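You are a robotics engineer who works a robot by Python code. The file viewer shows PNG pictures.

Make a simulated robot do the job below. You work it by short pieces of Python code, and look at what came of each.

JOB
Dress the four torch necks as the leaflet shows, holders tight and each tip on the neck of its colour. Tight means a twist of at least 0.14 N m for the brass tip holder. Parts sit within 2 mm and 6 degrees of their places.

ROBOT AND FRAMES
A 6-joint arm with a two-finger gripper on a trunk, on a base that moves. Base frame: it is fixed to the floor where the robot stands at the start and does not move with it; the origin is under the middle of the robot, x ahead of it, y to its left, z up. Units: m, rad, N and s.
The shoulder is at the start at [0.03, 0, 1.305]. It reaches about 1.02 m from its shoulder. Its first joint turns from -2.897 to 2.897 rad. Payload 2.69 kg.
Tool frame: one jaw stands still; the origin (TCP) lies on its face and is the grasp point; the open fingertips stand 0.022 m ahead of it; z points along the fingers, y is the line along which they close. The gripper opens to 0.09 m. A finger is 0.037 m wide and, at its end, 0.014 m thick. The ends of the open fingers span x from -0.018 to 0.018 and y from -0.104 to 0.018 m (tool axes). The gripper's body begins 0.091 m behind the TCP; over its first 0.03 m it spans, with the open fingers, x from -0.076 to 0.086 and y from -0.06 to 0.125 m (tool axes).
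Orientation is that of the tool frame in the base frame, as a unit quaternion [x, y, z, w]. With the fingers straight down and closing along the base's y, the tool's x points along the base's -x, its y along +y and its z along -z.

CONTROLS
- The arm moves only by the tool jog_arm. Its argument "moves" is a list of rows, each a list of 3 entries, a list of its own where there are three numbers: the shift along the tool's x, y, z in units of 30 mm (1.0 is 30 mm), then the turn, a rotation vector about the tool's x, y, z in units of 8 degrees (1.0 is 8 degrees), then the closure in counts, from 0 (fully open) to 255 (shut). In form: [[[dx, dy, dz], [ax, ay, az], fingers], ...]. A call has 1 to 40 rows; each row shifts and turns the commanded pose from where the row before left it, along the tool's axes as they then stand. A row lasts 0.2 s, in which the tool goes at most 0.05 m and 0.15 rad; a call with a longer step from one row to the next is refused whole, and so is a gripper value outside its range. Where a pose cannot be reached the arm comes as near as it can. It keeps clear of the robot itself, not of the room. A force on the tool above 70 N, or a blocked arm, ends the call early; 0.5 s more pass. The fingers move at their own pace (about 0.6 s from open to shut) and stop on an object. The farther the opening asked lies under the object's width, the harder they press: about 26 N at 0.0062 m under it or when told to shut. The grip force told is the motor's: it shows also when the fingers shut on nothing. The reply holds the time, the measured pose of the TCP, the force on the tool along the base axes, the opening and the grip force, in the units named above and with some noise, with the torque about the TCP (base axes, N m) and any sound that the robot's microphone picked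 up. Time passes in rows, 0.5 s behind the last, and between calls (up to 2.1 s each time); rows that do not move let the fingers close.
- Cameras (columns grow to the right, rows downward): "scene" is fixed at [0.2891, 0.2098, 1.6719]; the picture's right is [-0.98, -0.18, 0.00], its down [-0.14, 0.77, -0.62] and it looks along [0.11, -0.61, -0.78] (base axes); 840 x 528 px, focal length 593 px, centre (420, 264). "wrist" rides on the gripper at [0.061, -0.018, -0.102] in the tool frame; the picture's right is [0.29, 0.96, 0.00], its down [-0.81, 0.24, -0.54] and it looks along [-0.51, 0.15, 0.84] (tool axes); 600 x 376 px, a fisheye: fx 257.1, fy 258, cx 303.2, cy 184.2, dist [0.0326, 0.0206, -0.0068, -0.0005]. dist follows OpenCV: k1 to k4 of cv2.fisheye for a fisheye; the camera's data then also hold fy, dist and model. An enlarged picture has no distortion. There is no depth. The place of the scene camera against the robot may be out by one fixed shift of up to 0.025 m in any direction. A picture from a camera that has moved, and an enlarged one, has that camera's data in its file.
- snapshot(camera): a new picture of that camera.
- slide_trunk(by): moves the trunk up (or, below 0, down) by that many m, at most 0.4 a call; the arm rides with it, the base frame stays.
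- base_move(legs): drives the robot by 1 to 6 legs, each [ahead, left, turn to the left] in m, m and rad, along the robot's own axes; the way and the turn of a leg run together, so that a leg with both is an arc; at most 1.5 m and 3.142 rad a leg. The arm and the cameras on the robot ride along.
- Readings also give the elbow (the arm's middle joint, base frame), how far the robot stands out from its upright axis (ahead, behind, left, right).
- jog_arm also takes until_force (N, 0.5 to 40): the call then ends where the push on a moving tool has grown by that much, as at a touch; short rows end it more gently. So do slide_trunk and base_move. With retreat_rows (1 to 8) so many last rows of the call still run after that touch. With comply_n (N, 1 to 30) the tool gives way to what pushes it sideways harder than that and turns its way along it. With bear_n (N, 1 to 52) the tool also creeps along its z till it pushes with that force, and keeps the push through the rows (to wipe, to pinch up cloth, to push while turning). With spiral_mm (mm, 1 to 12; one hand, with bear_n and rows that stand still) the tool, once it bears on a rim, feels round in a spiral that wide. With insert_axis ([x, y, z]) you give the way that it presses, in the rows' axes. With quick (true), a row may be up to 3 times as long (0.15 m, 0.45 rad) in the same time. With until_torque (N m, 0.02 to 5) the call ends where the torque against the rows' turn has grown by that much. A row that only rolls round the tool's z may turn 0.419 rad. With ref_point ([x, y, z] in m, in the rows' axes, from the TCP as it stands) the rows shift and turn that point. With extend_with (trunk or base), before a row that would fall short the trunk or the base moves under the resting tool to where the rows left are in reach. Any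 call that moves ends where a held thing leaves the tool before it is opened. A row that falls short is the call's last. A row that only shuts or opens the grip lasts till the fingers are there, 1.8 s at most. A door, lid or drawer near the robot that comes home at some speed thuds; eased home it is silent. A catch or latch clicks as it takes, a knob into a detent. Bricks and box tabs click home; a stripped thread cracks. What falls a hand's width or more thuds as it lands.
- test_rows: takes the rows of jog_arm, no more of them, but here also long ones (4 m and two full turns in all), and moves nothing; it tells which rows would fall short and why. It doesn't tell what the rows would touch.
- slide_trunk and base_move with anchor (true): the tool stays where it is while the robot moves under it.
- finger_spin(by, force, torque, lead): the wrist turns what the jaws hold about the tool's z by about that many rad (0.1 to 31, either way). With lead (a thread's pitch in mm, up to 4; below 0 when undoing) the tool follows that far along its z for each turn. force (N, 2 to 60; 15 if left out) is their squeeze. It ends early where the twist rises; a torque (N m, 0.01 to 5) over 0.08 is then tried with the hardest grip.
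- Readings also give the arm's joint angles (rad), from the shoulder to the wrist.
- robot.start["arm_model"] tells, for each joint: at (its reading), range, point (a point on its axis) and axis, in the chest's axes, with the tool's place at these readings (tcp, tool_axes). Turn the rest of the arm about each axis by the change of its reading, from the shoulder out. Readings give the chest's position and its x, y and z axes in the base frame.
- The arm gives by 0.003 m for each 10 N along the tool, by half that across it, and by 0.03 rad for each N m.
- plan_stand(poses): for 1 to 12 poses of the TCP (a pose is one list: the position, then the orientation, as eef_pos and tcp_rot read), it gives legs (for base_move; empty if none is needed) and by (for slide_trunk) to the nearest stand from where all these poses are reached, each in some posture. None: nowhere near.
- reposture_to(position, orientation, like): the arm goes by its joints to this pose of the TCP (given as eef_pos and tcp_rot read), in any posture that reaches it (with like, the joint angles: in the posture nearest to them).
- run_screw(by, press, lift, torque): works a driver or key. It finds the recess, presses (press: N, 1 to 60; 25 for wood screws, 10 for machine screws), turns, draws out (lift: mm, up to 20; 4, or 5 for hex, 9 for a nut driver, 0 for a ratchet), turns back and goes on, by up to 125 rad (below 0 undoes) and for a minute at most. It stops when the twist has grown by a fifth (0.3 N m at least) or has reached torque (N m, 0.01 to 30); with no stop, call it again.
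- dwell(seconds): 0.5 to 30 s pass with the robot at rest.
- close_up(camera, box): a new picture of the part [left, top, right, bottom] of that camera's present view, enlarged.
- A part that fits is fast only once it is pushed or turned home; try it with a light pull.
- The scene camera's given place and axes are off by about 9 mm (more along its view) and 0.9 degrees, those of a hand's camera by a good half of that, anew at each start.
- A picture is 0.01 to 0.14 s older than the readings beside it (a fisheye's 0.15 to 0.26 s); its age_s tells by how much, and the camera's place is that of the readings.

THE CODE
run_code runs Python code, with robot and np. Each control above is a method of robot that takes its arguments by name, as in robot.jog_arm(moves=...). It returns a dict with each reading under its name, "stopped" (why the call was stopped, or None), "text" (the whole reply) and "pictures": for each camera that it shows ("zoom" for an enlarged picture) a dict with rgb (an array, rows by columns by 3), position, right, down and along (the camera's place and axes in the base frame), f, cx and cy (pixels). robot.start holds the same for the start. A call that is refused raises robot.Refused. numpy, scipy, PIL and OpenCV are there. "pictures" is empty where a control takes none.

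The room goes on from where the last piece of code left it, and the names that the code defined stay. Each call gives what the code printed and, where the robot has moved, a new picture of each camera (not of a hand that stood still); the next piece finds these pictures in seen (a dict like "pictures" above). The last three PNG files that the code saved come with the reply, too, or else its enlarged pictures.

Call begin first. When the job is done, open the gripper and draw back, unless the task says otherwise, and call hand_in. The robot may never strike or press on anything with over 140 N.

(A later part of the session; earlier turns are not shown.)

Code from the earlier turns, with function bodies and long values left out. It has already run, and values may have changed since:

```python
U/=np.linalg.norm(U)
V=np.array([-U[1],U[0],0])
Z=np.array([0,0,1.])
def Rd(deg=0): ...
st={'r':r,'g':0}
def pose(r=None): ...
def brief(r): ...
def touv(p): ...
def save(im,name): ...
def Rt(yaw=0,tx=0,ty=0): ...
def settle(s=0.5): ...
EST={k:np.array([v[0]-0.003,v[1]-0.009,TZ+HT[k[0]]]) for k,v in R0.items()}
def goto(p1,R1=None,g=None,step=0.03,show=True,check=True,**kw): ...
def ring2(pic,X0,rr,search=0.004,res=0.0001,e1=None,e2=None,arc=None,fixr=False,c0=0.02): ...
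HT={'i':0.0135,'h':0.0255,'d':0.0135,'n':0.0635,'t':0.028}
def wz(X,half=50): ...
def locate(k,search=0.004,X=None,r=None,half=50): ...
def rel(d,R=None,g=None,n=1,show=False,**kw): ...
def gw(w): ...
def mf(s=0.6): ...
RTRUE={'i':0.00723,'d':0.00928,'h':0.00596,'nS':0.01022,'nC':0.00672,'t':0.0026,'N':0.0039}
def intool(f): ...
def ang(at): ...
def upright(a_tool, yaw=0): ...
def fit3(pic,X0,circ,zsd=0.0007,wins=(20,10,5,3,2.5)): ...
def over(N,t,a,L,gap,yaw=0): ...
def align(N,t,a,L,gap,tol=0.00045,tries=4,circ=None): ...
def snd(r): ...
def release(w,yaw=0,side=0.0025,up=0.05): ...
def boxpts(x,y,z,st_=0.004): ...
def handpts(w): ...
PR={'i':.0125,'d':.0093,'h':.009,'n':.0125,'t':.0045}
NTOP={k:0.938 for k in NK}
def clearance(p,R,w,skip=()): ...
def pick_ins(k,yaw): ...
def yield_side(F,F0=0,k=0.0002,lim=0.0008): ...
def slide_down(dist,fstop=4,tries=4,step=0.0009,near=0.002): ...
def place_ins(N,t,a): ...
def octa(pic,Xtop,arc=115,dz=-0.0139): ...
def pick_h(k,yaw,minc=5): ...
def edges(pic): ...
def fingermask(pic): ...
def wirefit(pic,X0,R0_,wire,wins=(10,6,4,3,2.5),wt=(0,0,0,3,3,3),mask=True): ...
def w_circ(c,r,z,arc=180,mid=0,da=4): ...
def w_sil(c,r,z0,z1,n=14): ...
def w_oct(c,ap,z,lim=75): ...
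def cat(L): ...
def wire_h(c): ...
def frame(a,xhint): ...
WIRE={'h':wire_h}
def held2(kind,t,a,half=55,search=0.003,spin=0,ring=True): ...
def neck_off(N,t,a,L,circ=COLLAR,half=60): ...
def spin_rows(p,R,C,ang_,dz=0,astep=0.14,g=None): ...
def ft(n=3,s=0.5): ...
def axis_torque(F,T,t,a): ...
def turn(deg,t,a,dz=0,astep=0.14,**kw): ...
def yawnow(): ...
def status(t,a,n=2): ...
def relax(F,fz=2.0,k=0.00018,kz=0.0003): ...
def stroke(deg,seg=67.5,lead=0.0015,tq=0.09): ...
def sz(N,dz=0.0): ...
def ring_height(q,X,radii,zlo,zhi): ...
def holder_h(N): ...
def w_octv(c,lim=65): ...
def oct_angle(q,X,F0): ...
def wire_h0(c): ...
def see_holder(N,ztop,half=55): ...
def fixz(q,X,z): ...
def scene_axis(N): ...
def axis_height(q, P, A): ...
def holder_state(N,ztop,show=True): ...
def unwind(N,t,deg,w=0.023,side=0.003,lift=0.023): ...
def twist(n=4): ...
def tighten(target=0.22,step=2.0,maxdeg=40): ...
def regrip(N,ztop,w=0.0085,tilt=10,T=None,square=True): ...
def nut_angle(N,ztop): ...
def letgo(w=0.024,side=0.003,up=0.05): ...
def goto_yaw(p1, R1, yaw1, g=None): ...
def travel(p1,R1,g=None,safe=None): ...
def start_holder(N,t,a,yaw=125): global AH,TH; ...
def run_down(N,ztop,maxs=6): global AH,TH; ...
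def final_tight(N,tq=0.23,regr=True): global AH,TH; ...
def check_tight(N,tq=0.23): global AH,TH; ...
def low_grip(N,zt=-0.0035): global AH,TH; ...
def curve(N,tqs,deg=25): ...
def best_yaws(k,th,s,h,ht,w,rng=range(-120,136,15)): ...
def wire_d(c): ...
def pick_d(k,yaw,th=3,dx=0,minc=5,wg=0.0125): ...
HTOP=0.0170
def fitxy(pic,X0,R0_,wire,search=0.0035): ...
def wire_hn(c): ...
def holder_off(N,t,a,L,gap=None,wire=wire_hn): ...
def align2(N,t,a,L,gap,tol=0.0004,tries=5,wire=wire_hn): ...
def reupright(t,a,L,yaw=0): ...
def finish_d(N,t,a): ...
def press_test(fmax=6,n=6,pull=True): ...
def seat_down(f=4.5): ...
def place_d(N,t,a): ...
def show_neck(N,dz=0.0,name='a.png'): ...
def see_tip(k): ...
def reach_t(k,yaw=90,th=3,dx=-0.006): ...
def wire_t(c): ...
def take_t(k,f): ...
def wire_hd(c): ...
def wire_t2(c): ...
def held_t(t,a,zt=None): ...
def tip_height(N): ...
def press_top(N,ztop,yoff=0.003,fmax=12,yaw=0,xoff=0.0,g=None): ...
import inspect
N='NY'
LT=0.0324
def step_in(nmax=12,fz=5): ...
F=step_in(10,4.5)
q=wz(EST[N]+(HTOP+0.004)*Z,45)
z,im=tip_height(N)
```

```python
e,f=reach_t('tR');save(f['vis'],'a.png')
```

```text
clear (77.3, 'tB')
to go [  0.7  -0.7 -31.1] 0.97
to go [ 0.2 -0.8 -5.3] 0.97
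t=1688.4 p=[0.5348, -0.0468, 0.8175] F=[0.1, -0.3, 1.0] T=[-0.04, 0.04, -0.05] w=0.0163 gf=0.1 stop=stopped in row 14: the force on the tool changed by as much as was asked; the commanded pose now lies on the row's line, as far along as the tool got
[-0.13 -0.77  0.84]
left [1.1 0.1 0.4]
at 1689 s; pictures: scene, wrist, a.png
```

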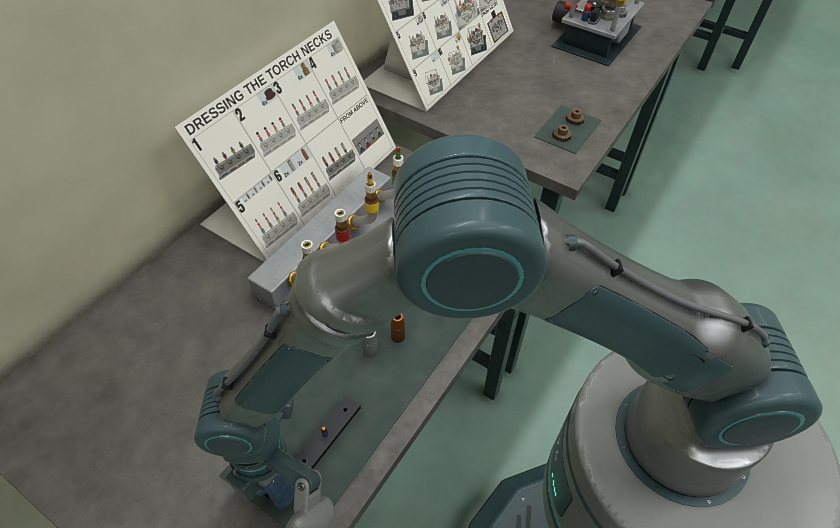

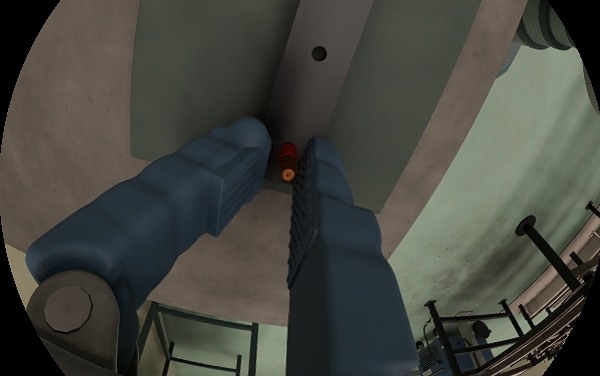

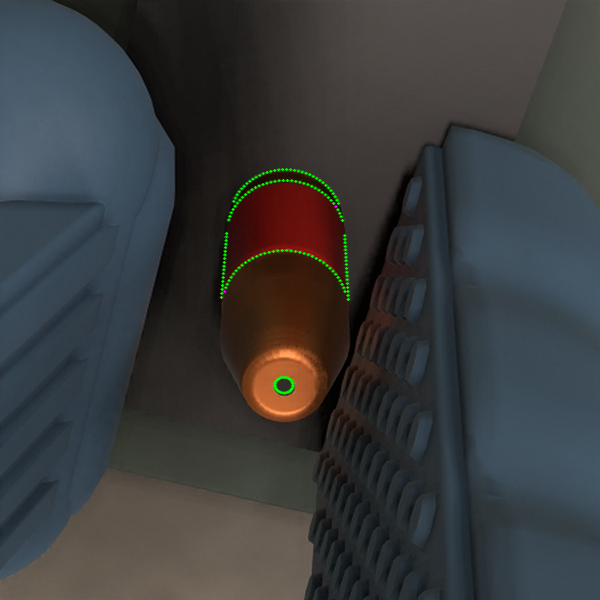

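```python
rel([0,0,0.0004]);rel(e*[1,1,0]);settle()
d,f=see_tip('tR');print(np.round(intool(f)[0]*1000,2),mf())
t,a,f=take_t('tR',f)
t,a,f=held_t(t,a,-0.004);save(f['vis'],'a.png')
```

```text
[ 5.63 -5.   -2.29] [0.09 0.27 0.25]
t=1692.2 p=[0.535, -0.0472, 0.8178] F=[0.8, 0.9, 0.4] T=[0.04, 0.01, -0.02] w=0.0076 gf=18.9 stop=None
[0.7  0.55 0.51]
t=1695.9 p=[0.5357, -0.0483, 0.8313] F=[-0.5, 0.1, 0.0] T=[0.02, 0.0, 0.0] w=0.0076 gf=18.6 stop=None
held [ 6.06 -2.98 -2.29] [-0.6  4.5] world axis [-1.7  0.9] 0.84
held [ 6.98 -3.28 -4.  ] [-0.1  4.3] world axis [-1.5  0.4] 0.9
at 1697 s; pictures: scene, wrist, a.png
```

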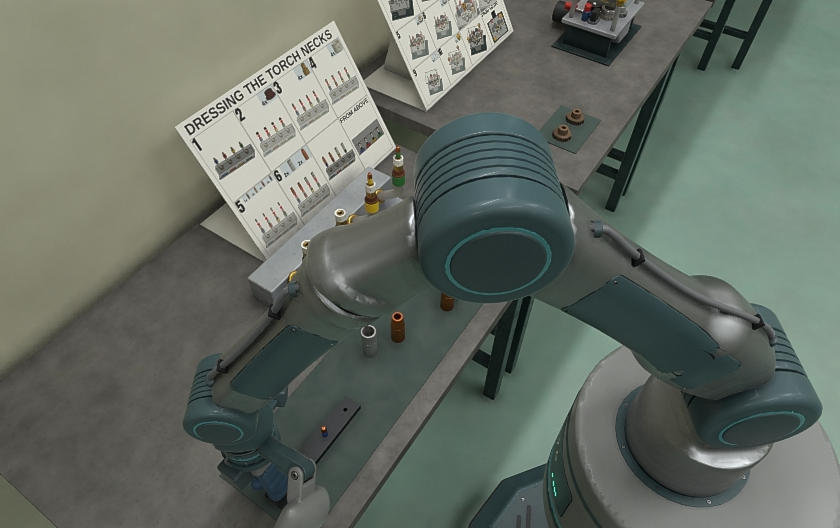

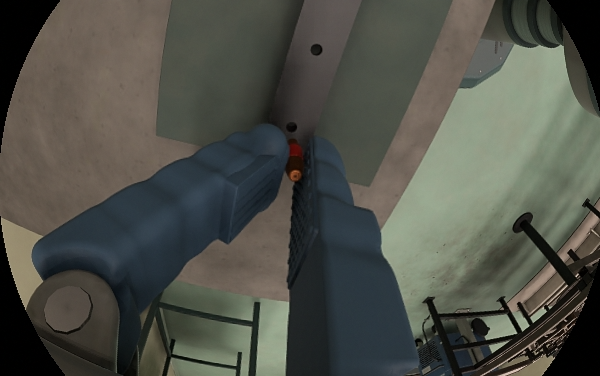

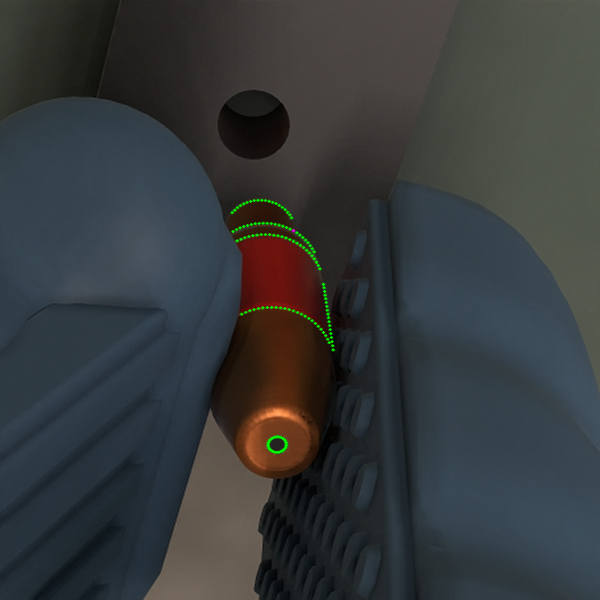

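```python
N='NR'
t,a,f=held_t(t,a,-0.0035)
p1,R1=over(N,t,a,LT,HTOP+0.008);print(clearance(p1-0.016*Z,R1,0.017,[N]))
travel(p1,R1)
t,a,f=held_t(t,a,-0.0035);reupright(t,a,LT)
d,f2=align2(N,t,a,LT,0.0025,tol=0.0005,wire=wire_hd)
save(np.hstack([f['vis'],f2['vis']]),'a.png');print(brief(st['r']))
```

```text
held [ 6.72 -3.21 -3.5 ] [-0.3  4.3] world axis [-1.6  0.6] 0.89
(22.5, 'NY')
held [ 6.67 -3.18 -3.5 ] [-0.5  4.4] world axis [ 0.2 -0. ] 0.81
 off [  0.23   0.63 -10.14] 0.75
 off [-1.18  0.2  -2.85] 0.74
 off [-0.55 -0.37 -2.5 ] 0.71
 off [ 0.22  0.39 -2.7 ] 0.66
t=1710.1 p=[0.5514, -0.4653, 0.9855] F=[-0.1, -0.7, -0.2] T=[-0.01, -0.01, 0.06] w=0.0076 gf=18.5 stop=None
at 1710 s; pictures: scene, wrist, a.png
```

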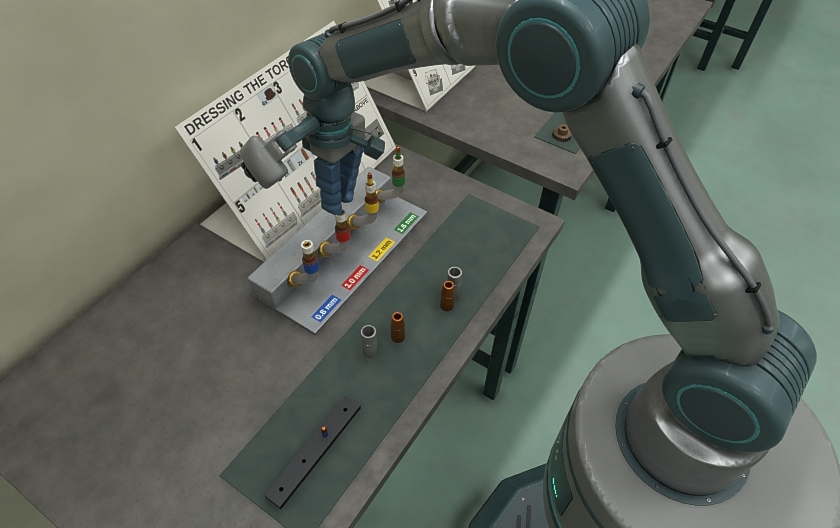

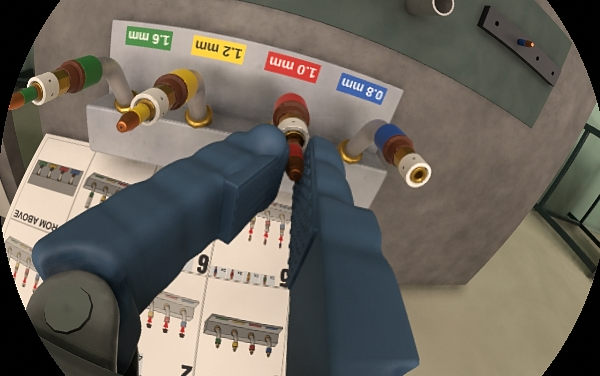

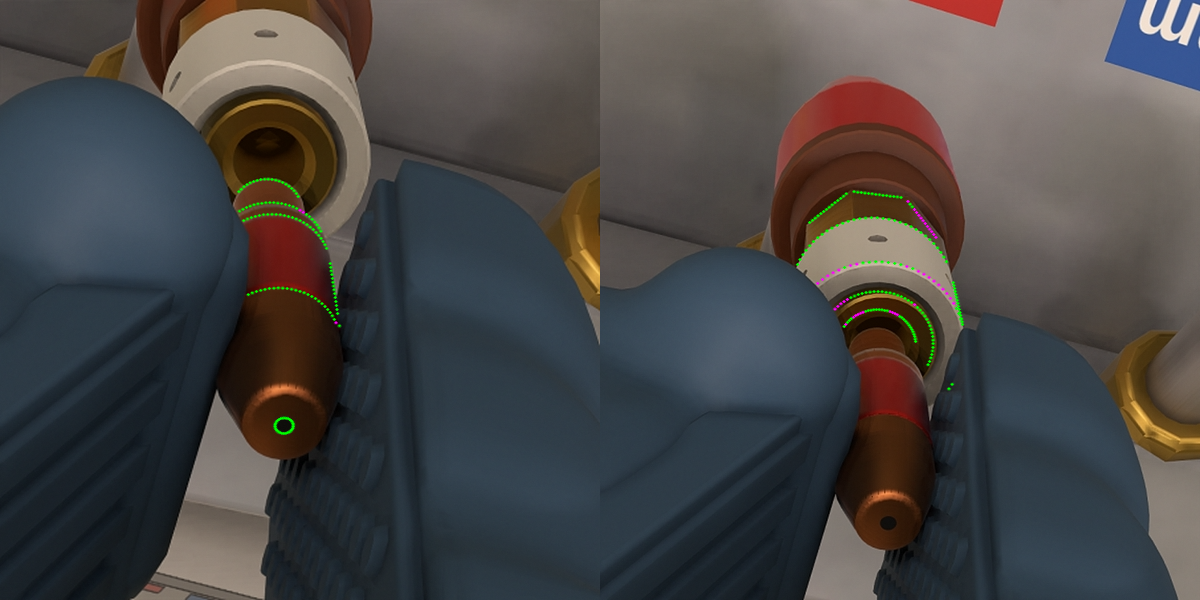

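```python
rel(-0.0003*U+0.0002*V)
F=step_in(13,3.5)
q=wz(EST[N]+(HTOP+0.004)*Z,45);save(q['rgb'],'a.png')
```

```text
[-0.3  0.  -0.2] 0.9847 []
   [-0.3 -1.1  0.2] 0.9842 []
   [-0.1 -0.   0.2] 0.983 []
   [ 0.4 -0.8 -0.3] 0.9825 []
   [ 0.3 -0.2 -0.2] 0.9822 []
   [-0.3 -0.1 -0.1] 0.9806 []
   [ 0.   0.4 -0.6] 0.9784 []
   [ 0.9 -1.   0.2] 0.978 []
   [0.3 0.1 1.3] 0.978 []
   [-0.2  1.2  3.2] 0.978 []
   [-0.7  1.2  3.8] 0.978 []
at 1722 s; pictures: scene, wrist, a.png
```

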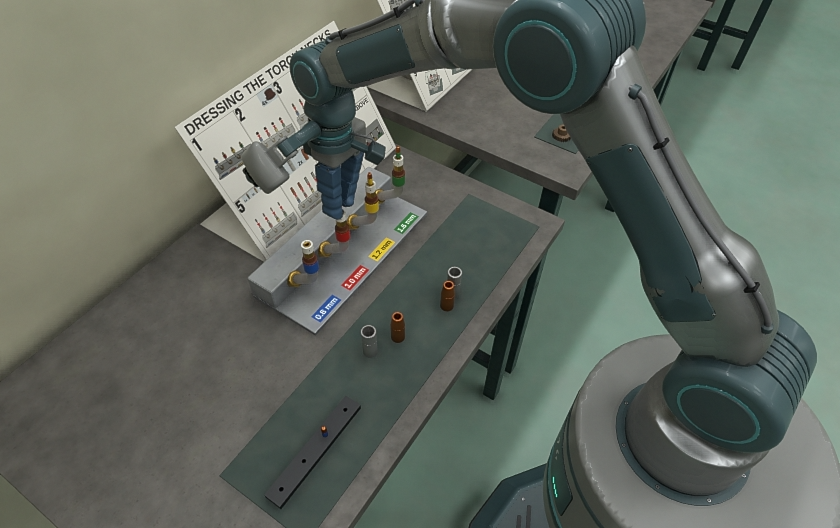

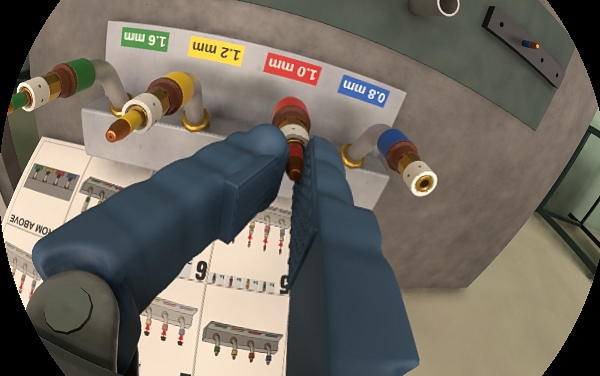

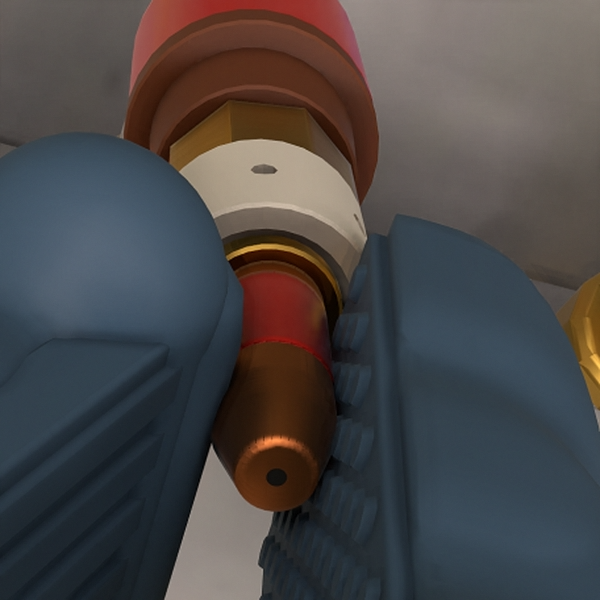

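```python
rel([0,0,0.001])
letgo(w=0.016,side=0.002,up=0.05);NTOP[N]=0.981
rel(-0.045*V+0.01*U,n=3);settle()
z,im=tip_height(N);save(im,'a.png')
```

```text
[] t=1725.6 p=[0.5513, -0.4596, 1.0266] F=[0.0, -0.5, 0.1] T=[-0.01, 0.01, -0.02] w=0.0163 gf=0.0 stop=None
NR tip shoulder above holder top 0.15 0.84 0.84
at 1727 s; pictures: scene, wrist, a.png
```

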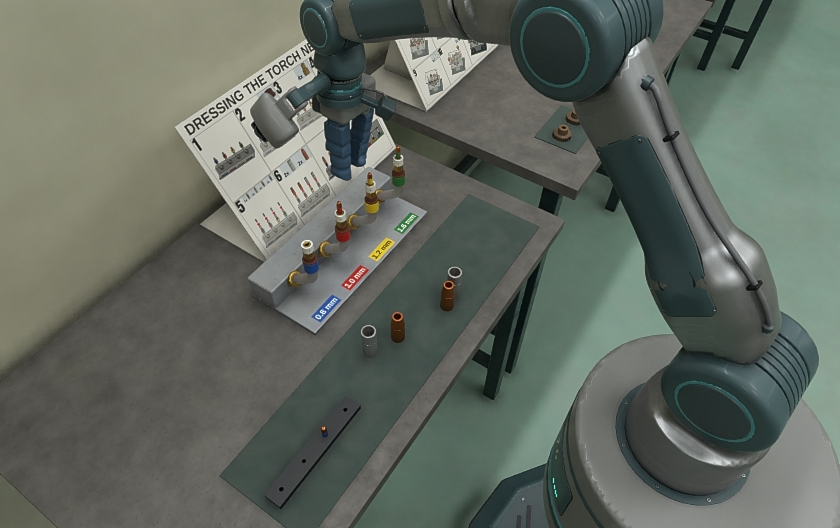

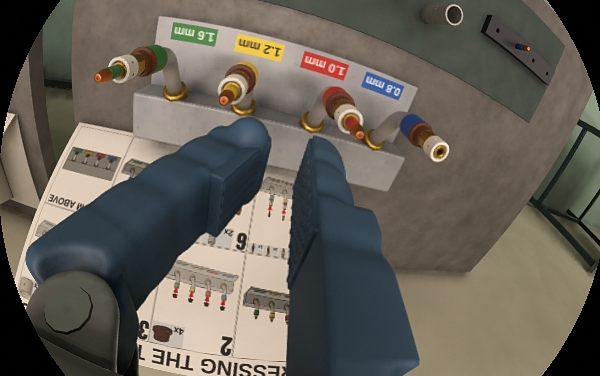

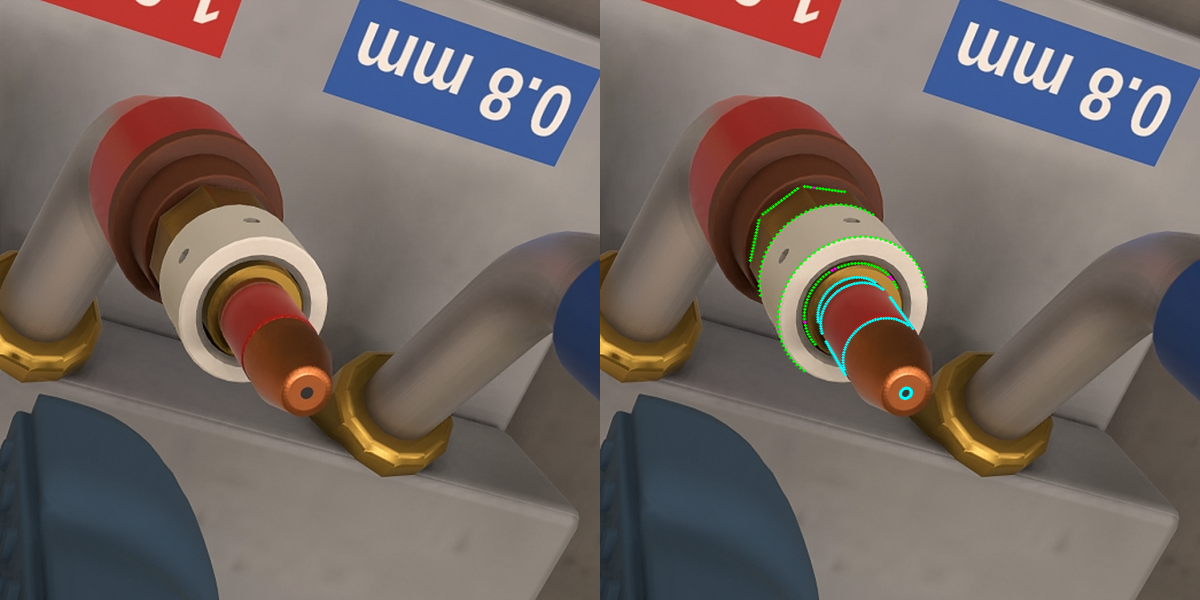

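```python
e,f=reach_t('tB');save(f['vis'],'a.png');print(np.round(intool(f)[0]*1000,2))
```

```text
clear (88.9, 'nS2')
to go [  0.5  -0.6 -30.6] 0.96
to go [ 0.6 -0.2 -8.1] 0.99
t=1741.2 p=[0.4955, -0.1391, 0.818] F=[0.9, 0.6, 0.3] T=[-0.01, 0.0, 0.02] w=0.0163 gf=0.1 stop=stopped in row 13: the force on the tool changed by as much as was asked; the commanded pose now lies on the row's line, as far along as the tool got
[0.4  0.33 0.79]
left [0.4 0.2 1.2]
[ 5.81 -5.39 -3.68]
at 1742 s; pictures: scene, wrist, a.png
```

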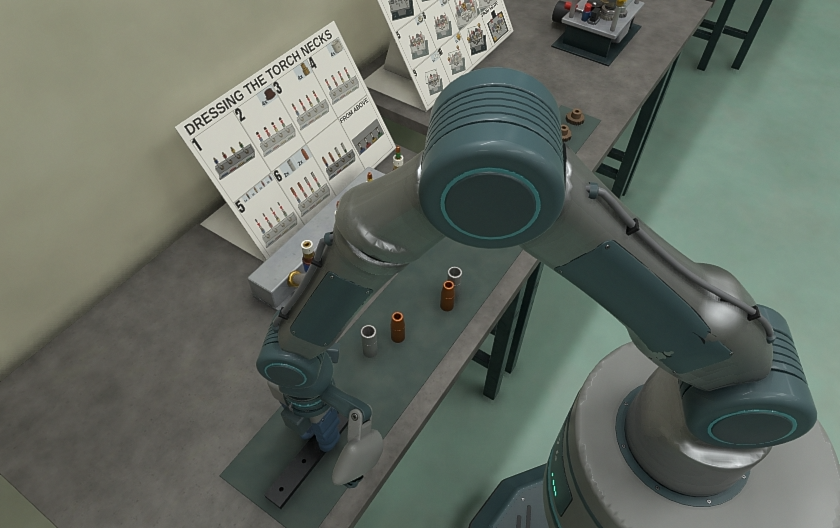

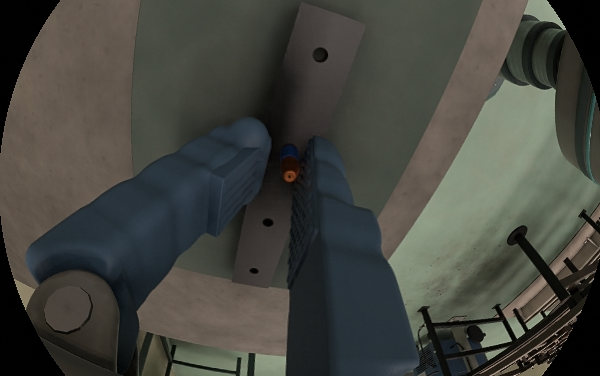

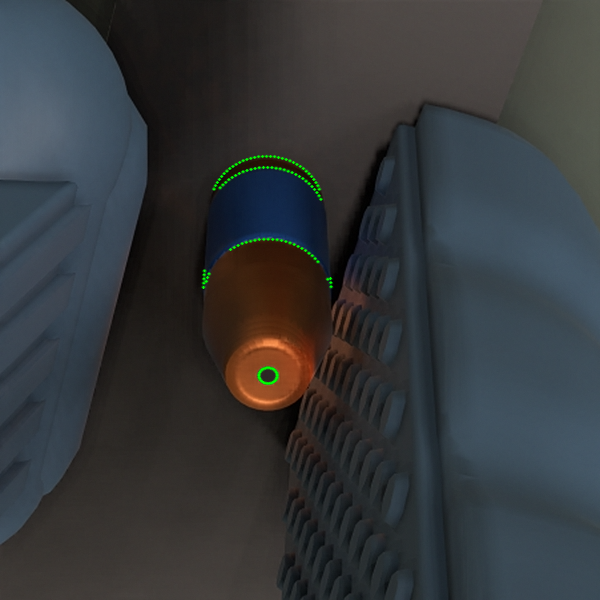

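```python
t,a,f=take_t('tB',f)
t,a,f=held_t(t,a,-0.0037);save(f['vis'],'a.png')
```

```text
t=1742.7 p=[0.4958, -0.1396, 0.8181] F=[1.7, 0.0, 0.3] T=[-0.03, -0.03, 0.01] w=0.0078 gf=19.0 stop=None
[ 1.45 -0.05  0.48]
t=1746.9 p=[0.4953, -0.1407, 0.8311] F=[-0.7, -0.3, -0.1] T=[-0.01, 0.04, 0.0] w=0.0078 gf=18.4 stop=None
held [ 5.84 -3.27 -3.68] [-1.6  3.3] world axis [-0.1  1.4] 0.95
held [ 5.83 -3.3  -3.7 ] [-1.6  3.3] world axis [-0.   1.4] 0.96
at 1748 s; pictures: scene, wrist, a.png
```

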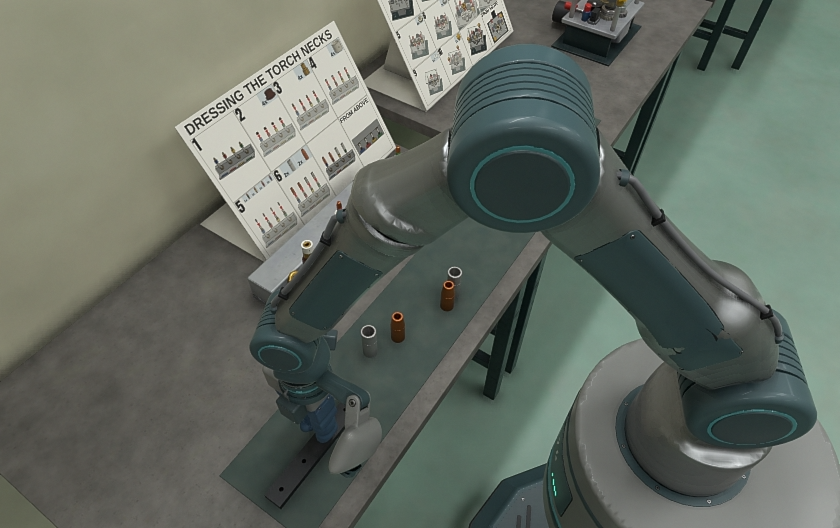

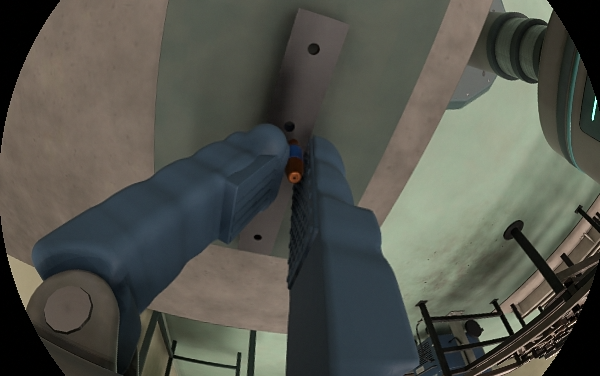

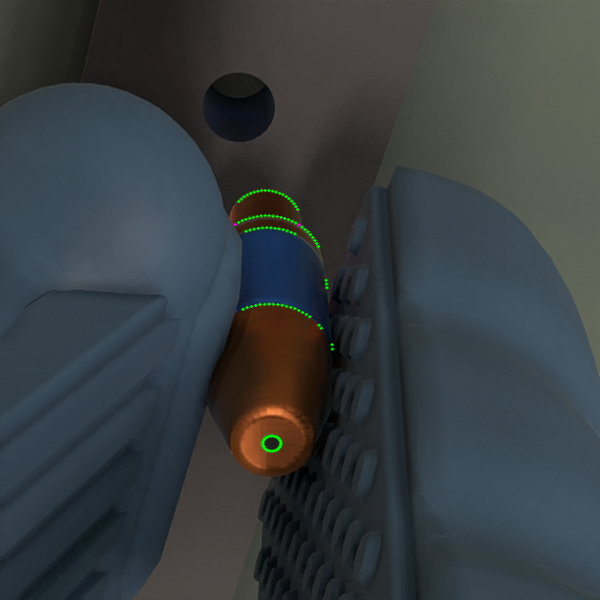

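```python
N='NB'
p1,R1=over(N,t,a,LT,HTOP+0.008);print(clearance(p1-0.016*Z,R1,0.017,[N]))
travel(p1,R1)
t,a,f=held_t(t,a,-0.0037);reupright(t,a,LT)
d,f2=align2(N,t,a,LT,0.0025,tol=0.0005,wire=wire_hd)
save(np.hstack([f['vis'],f2['vis']]),'a.png');print(brief(st['r']))
```

```text
(22.9, 'NR')
held [ 5.81 -3.02 -3.7 ] [-1.7  3.8] world axis [0.1 0.5] 0.81
 off [ -0.3   -0.9  -11.53] 0.77
 off [ 0.44 -0.05 -2.66] 0.72
t=1759.8 p=[0.5852, -0.3849, 0.9865] F=[0.1, -0.2, -1.0] T=[0.0, -0.01, 0.01] w=0.0073 gf=17.8 stop=None
at 1760 s; pictures: scene, wrist, a.png
```

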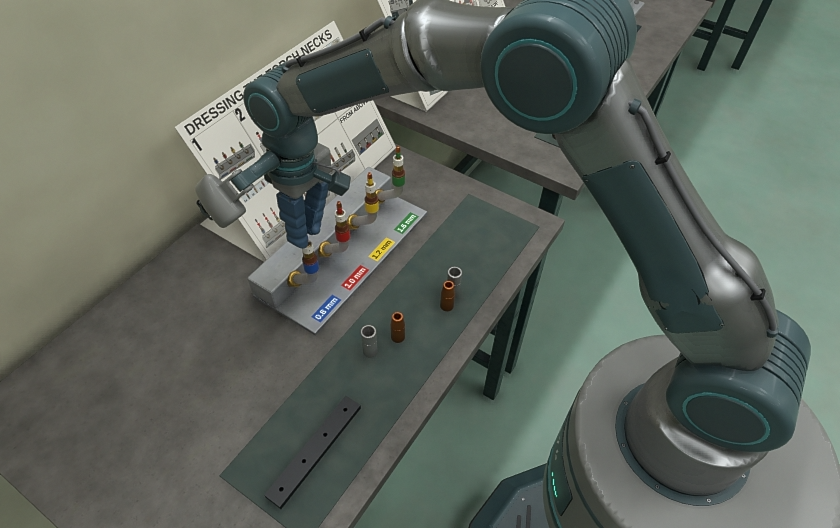

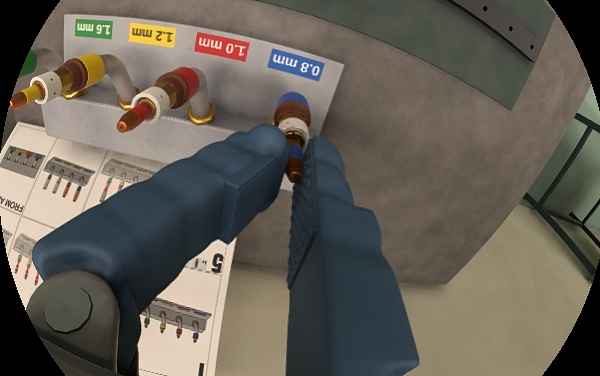

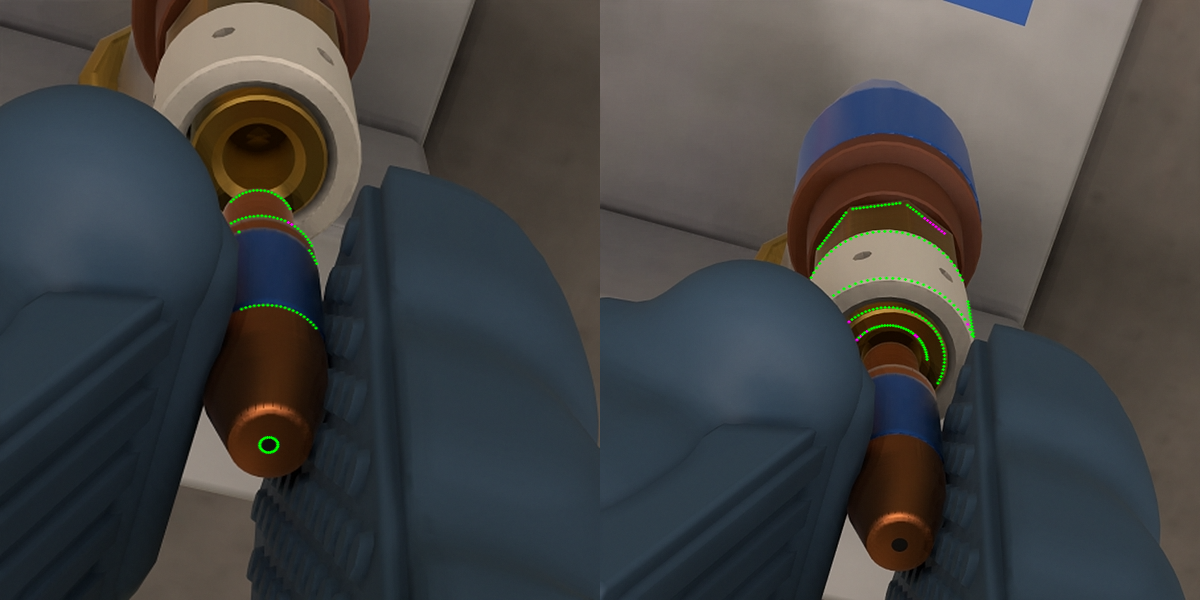

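```python
F=step_in(14,3.5)
q=wz(EST[N]+(HTOP+0.004)*Z,45);save(q['rgb'],'a.png')
```

```text
[-0.6 -0.3  0.1] 0.9846 []
   [-0.3  0.5  0.6] 0.9845 []
   [-0.8  0.9  3.2] 0.9844 []
   [ 0.5  1.3 -0.4] 0.9819 []
   [0.2 1.2 0. ] 0.9815 []
   [-1.2  2.3  0.7] 0.9784 []
   [-1.1  0.2  0.7] 0.9797 []
   [-1.8 -1.3  0.9] 0.9794 []
   [-0.6  0.8  1. ] 0.9775 []
   [-0.7  0.7  3.5] 0.9775 []
at 1770 s; pictures: scene, wrist, a.png
```

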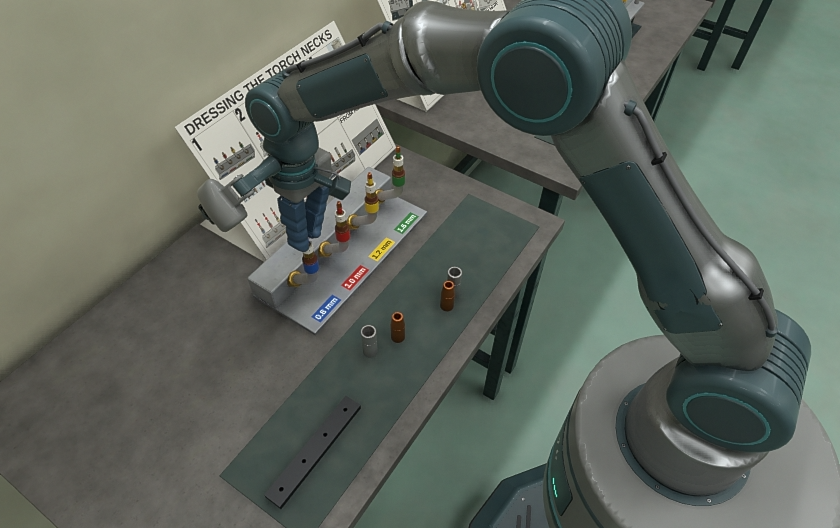

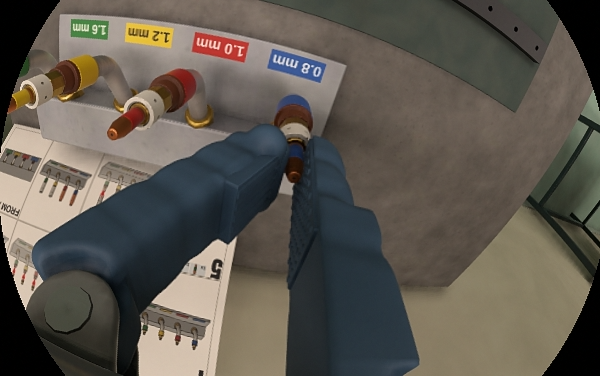

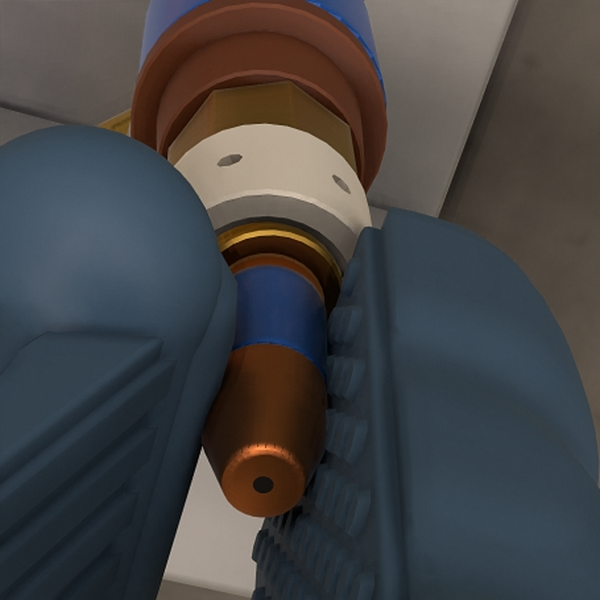

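```python
rel([0,0,0.0006])
letgo(w=0.016,side=0.002,up=0.05);NTOP[N]=0.981
rel(-0.045*V+0.01*U,n=3);settle()
z,im=tip_height(N);save(im,'a.png')
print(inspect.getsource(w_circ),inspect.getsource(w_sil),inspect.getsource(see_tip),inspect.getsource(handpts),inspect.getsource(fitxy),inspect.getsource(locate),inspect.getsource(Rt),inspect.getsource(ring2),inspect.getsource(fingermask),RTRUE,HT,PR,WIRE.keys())
```

```text
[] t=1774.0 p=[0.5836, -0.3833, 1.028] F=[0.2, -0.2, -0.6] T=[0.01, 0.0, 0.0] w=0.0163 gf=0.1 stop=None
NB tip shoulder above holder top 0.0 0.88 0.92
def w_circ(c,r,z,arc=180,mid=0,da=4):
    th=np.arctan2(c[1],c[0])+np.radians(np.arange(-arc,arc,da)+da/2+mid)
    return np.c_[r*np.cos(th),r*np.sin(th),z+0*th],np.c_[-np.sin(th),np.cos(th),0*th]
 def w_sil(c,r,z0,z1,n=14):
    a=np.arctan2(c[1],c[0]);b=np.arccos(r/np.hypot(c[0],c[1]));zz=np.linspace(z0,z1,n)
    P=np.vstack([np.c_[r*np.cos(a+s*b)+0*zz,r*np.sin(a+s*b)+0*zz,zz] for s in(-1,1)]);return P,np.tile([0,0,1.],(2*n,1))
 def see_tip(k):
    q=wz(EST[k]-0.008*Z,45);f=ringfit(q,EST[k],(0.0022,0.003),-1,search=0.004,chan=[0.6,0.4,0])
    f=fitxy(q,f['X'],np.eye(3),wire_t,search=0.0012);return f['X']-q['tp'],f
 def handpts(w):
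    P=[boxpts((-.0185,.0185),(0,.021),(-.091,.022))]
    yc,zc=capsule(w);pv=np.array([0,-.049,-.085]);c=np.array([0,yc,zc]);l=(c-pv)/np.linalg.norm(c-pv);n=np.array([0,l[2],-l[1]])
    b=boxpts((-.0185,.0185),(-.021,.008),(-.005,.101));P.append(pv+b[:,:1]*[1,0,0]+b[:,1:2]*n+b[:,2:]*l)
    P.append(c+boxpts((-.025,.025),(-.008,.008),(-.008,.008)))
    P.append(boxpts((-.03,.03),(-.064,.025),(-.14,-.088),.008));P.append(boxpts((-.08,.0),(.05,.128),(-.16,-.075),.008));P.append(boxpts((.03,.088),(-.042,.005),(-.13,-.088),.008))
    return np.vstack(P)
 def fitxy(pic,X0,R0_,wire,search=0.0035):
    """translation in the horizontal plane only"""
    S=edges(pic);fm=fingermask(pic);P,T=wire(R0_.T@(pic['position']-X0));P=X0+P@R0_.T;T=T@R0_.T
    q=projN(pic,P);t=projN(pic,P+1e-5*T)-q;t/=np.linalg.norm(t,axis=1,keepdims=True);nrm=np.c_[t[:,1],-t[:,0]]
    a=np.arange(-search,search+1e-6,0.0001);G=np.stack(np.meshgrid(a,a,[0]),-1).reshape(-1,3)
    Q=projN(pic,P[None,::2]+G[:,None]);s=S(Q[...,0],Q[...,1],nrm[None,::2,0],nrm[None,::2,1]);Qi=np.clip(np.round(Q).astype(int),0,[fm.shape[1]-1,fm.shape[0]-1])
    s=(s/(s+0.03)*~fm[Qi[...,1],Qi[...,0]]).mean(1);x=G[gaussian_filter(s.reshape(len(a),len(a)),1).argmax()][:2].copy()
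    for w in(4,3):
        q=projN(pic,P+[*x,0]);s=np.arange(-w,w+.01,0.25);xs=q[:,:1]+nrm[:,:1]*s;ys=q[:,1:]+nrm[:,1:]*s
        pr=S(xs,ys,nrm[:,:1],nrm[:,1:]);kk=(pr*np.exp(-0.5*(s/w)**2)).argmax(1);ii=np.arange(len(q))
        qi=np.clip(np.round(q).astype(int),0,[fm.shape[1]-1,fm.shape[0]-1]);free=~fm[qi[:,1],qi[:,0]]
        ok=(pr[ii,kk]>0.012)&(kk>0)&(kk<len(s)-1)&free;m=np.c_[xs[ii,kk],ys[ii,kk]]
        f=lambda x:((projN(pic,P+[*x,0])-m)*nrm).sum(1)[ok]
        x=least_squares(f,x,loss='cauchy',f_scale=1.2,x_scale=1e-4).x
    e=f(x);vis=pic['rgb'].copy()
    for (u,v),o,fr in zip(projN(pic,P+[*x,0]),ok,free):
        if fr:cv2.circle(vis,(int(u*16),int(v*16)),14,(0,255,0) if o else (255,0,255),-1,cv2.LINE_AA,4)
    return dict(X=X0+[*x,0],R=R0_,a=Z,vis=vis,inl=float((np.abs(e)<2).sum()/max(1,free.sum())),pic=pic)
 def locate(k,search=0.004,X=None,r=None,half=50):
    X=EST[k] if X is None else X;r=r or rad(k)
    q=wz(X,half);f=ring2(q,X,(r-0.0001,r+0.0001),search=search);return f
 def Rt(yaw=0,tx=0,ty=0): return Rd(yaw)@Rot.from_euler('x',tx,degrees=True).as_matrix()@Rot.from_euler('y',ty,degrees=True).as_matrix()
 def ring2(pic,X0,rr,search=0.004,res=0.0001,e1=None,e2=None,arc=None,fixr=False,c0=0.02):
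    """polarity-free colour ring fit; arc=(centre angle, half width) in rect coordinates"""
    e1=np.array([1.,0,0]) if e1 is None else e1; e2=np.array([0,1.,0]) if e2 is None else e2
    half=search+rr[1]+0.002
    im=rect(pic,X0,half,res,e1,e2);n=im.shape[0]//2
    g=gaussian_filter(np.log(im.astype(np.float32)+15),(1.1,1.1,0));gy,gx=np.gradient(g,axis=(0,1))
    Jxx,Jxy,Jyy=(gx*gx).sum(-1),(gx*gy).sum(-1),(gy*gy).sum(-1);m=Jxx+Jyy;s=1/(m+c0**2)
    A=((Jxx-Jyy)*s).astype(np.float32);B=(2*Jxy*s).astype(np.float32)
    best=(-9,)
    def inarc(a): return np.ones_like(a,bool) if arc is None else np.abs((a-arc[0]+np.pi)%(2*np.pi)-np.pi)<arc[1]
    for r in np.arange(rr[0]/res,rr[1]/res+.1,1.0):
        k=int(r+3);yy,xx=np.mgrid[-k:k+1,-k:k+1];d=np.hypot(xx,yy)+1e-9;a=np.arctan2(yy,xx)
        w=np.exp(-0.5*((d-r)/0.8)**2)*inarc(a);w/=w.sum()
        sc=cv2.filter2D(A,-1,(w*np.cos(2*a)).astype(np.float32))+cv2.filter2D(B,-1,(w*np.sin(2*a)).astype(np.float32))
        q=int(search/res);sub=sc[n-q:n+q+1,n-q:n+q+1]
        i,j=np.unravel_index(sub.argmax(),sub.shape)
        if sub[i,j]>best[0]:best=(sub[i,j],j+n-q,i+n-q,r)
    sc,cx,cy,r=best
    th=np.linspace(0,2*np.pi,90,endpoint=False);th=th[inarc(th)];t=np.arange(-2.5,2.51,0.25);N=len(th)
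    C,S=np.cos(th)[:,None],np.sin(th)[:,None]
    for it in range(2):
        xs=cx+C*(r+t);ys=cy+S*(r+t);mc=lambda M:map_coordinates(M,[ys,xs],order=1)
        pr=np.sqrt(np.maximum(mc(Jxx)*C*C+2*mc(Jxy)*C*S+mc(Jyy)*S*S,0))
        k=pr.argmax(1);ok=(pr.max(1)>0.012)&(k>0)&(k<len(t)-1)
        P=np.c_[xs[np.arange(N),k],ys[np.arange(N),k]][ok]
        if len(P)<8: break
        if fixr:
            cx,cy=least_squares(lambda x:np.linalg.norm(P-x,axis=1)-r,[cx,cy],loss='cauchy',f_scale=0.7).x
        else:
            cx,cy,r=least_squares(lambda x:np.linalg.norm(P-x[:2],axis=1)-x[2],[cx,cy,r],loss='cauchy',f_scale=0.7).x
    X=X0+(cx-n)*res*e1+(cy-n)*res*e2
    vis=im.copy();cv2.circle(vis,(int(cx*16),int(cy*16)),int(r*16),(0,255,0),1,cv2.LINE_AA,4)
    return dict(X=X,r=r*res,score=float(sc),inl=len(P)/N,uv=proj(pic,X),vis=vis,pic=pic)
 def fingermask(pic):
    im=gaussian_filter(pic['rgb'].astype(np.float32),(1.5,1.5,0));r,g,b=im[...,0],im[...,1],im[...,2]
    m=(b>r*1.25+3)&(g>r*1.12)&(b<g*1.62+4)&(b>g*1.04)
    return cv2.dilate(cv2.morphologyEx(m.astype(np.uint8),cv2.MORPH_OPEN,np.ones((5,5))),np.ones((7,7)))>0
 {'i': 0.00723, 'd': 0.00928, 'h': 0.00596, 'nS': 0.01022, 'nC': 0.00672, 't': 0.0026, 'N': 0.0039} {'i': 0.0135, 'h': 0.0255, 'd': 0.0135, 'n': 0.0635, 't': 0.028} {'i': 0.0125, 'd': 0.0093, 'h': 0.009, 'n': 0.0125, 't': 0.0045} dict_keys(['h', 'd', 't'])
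at 1775 s; pictures: scene, wrist, a.png
```

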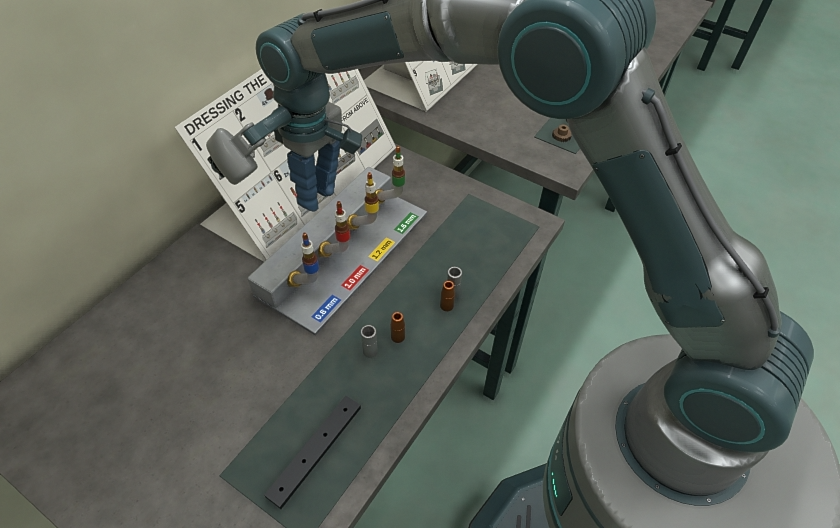

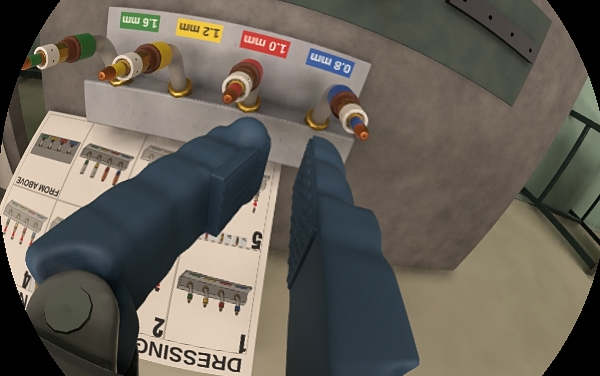

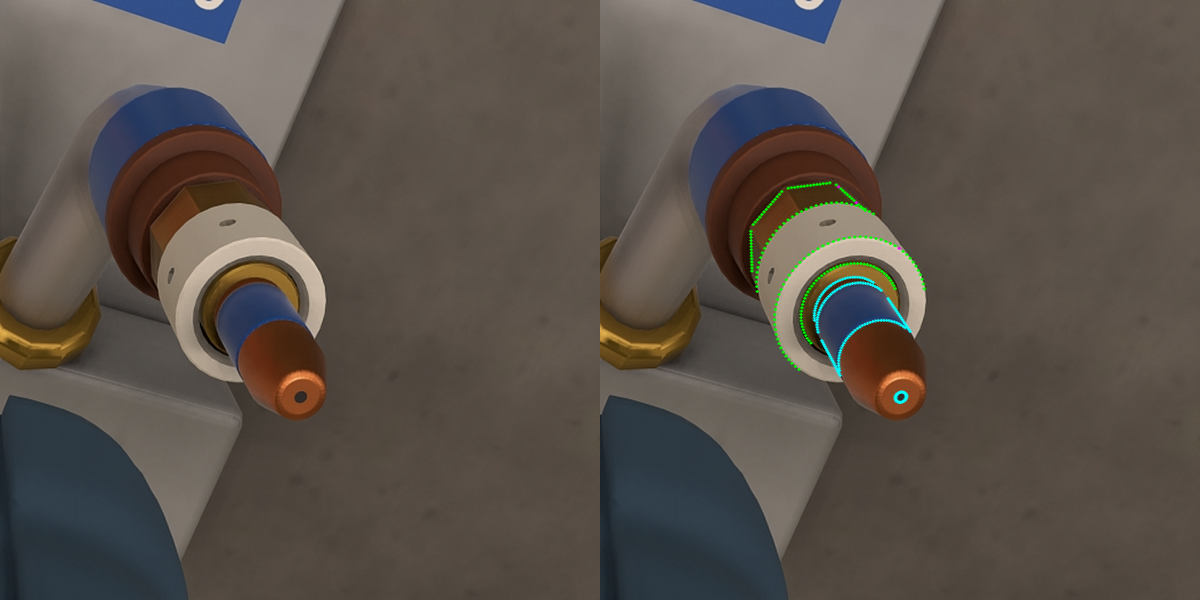

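```python
goto([*pose()[0][:2],1.08],show=False)
k='nS2';B=EST[k]-0.0635*Z
p1=EST[k]+0.06*Z+0.03*U-0.03*V
travel(p1,Rd(0),gw(0.04))
z1=robot.close_up(camera='scene',box=[262,135,402,235])['pictures']['zoom']['rgb']
save(z1,'a.png')
q=wz(EST['nS2']-0.03*Z,60);q2=wz(EST['nC2']-0.03*Z,60);save(np.hstack([q['rgb'],q2['rgb']]),'b.png')
```

```text
at 1780 s; pictures: scene, wrist, a.png, b.png
```

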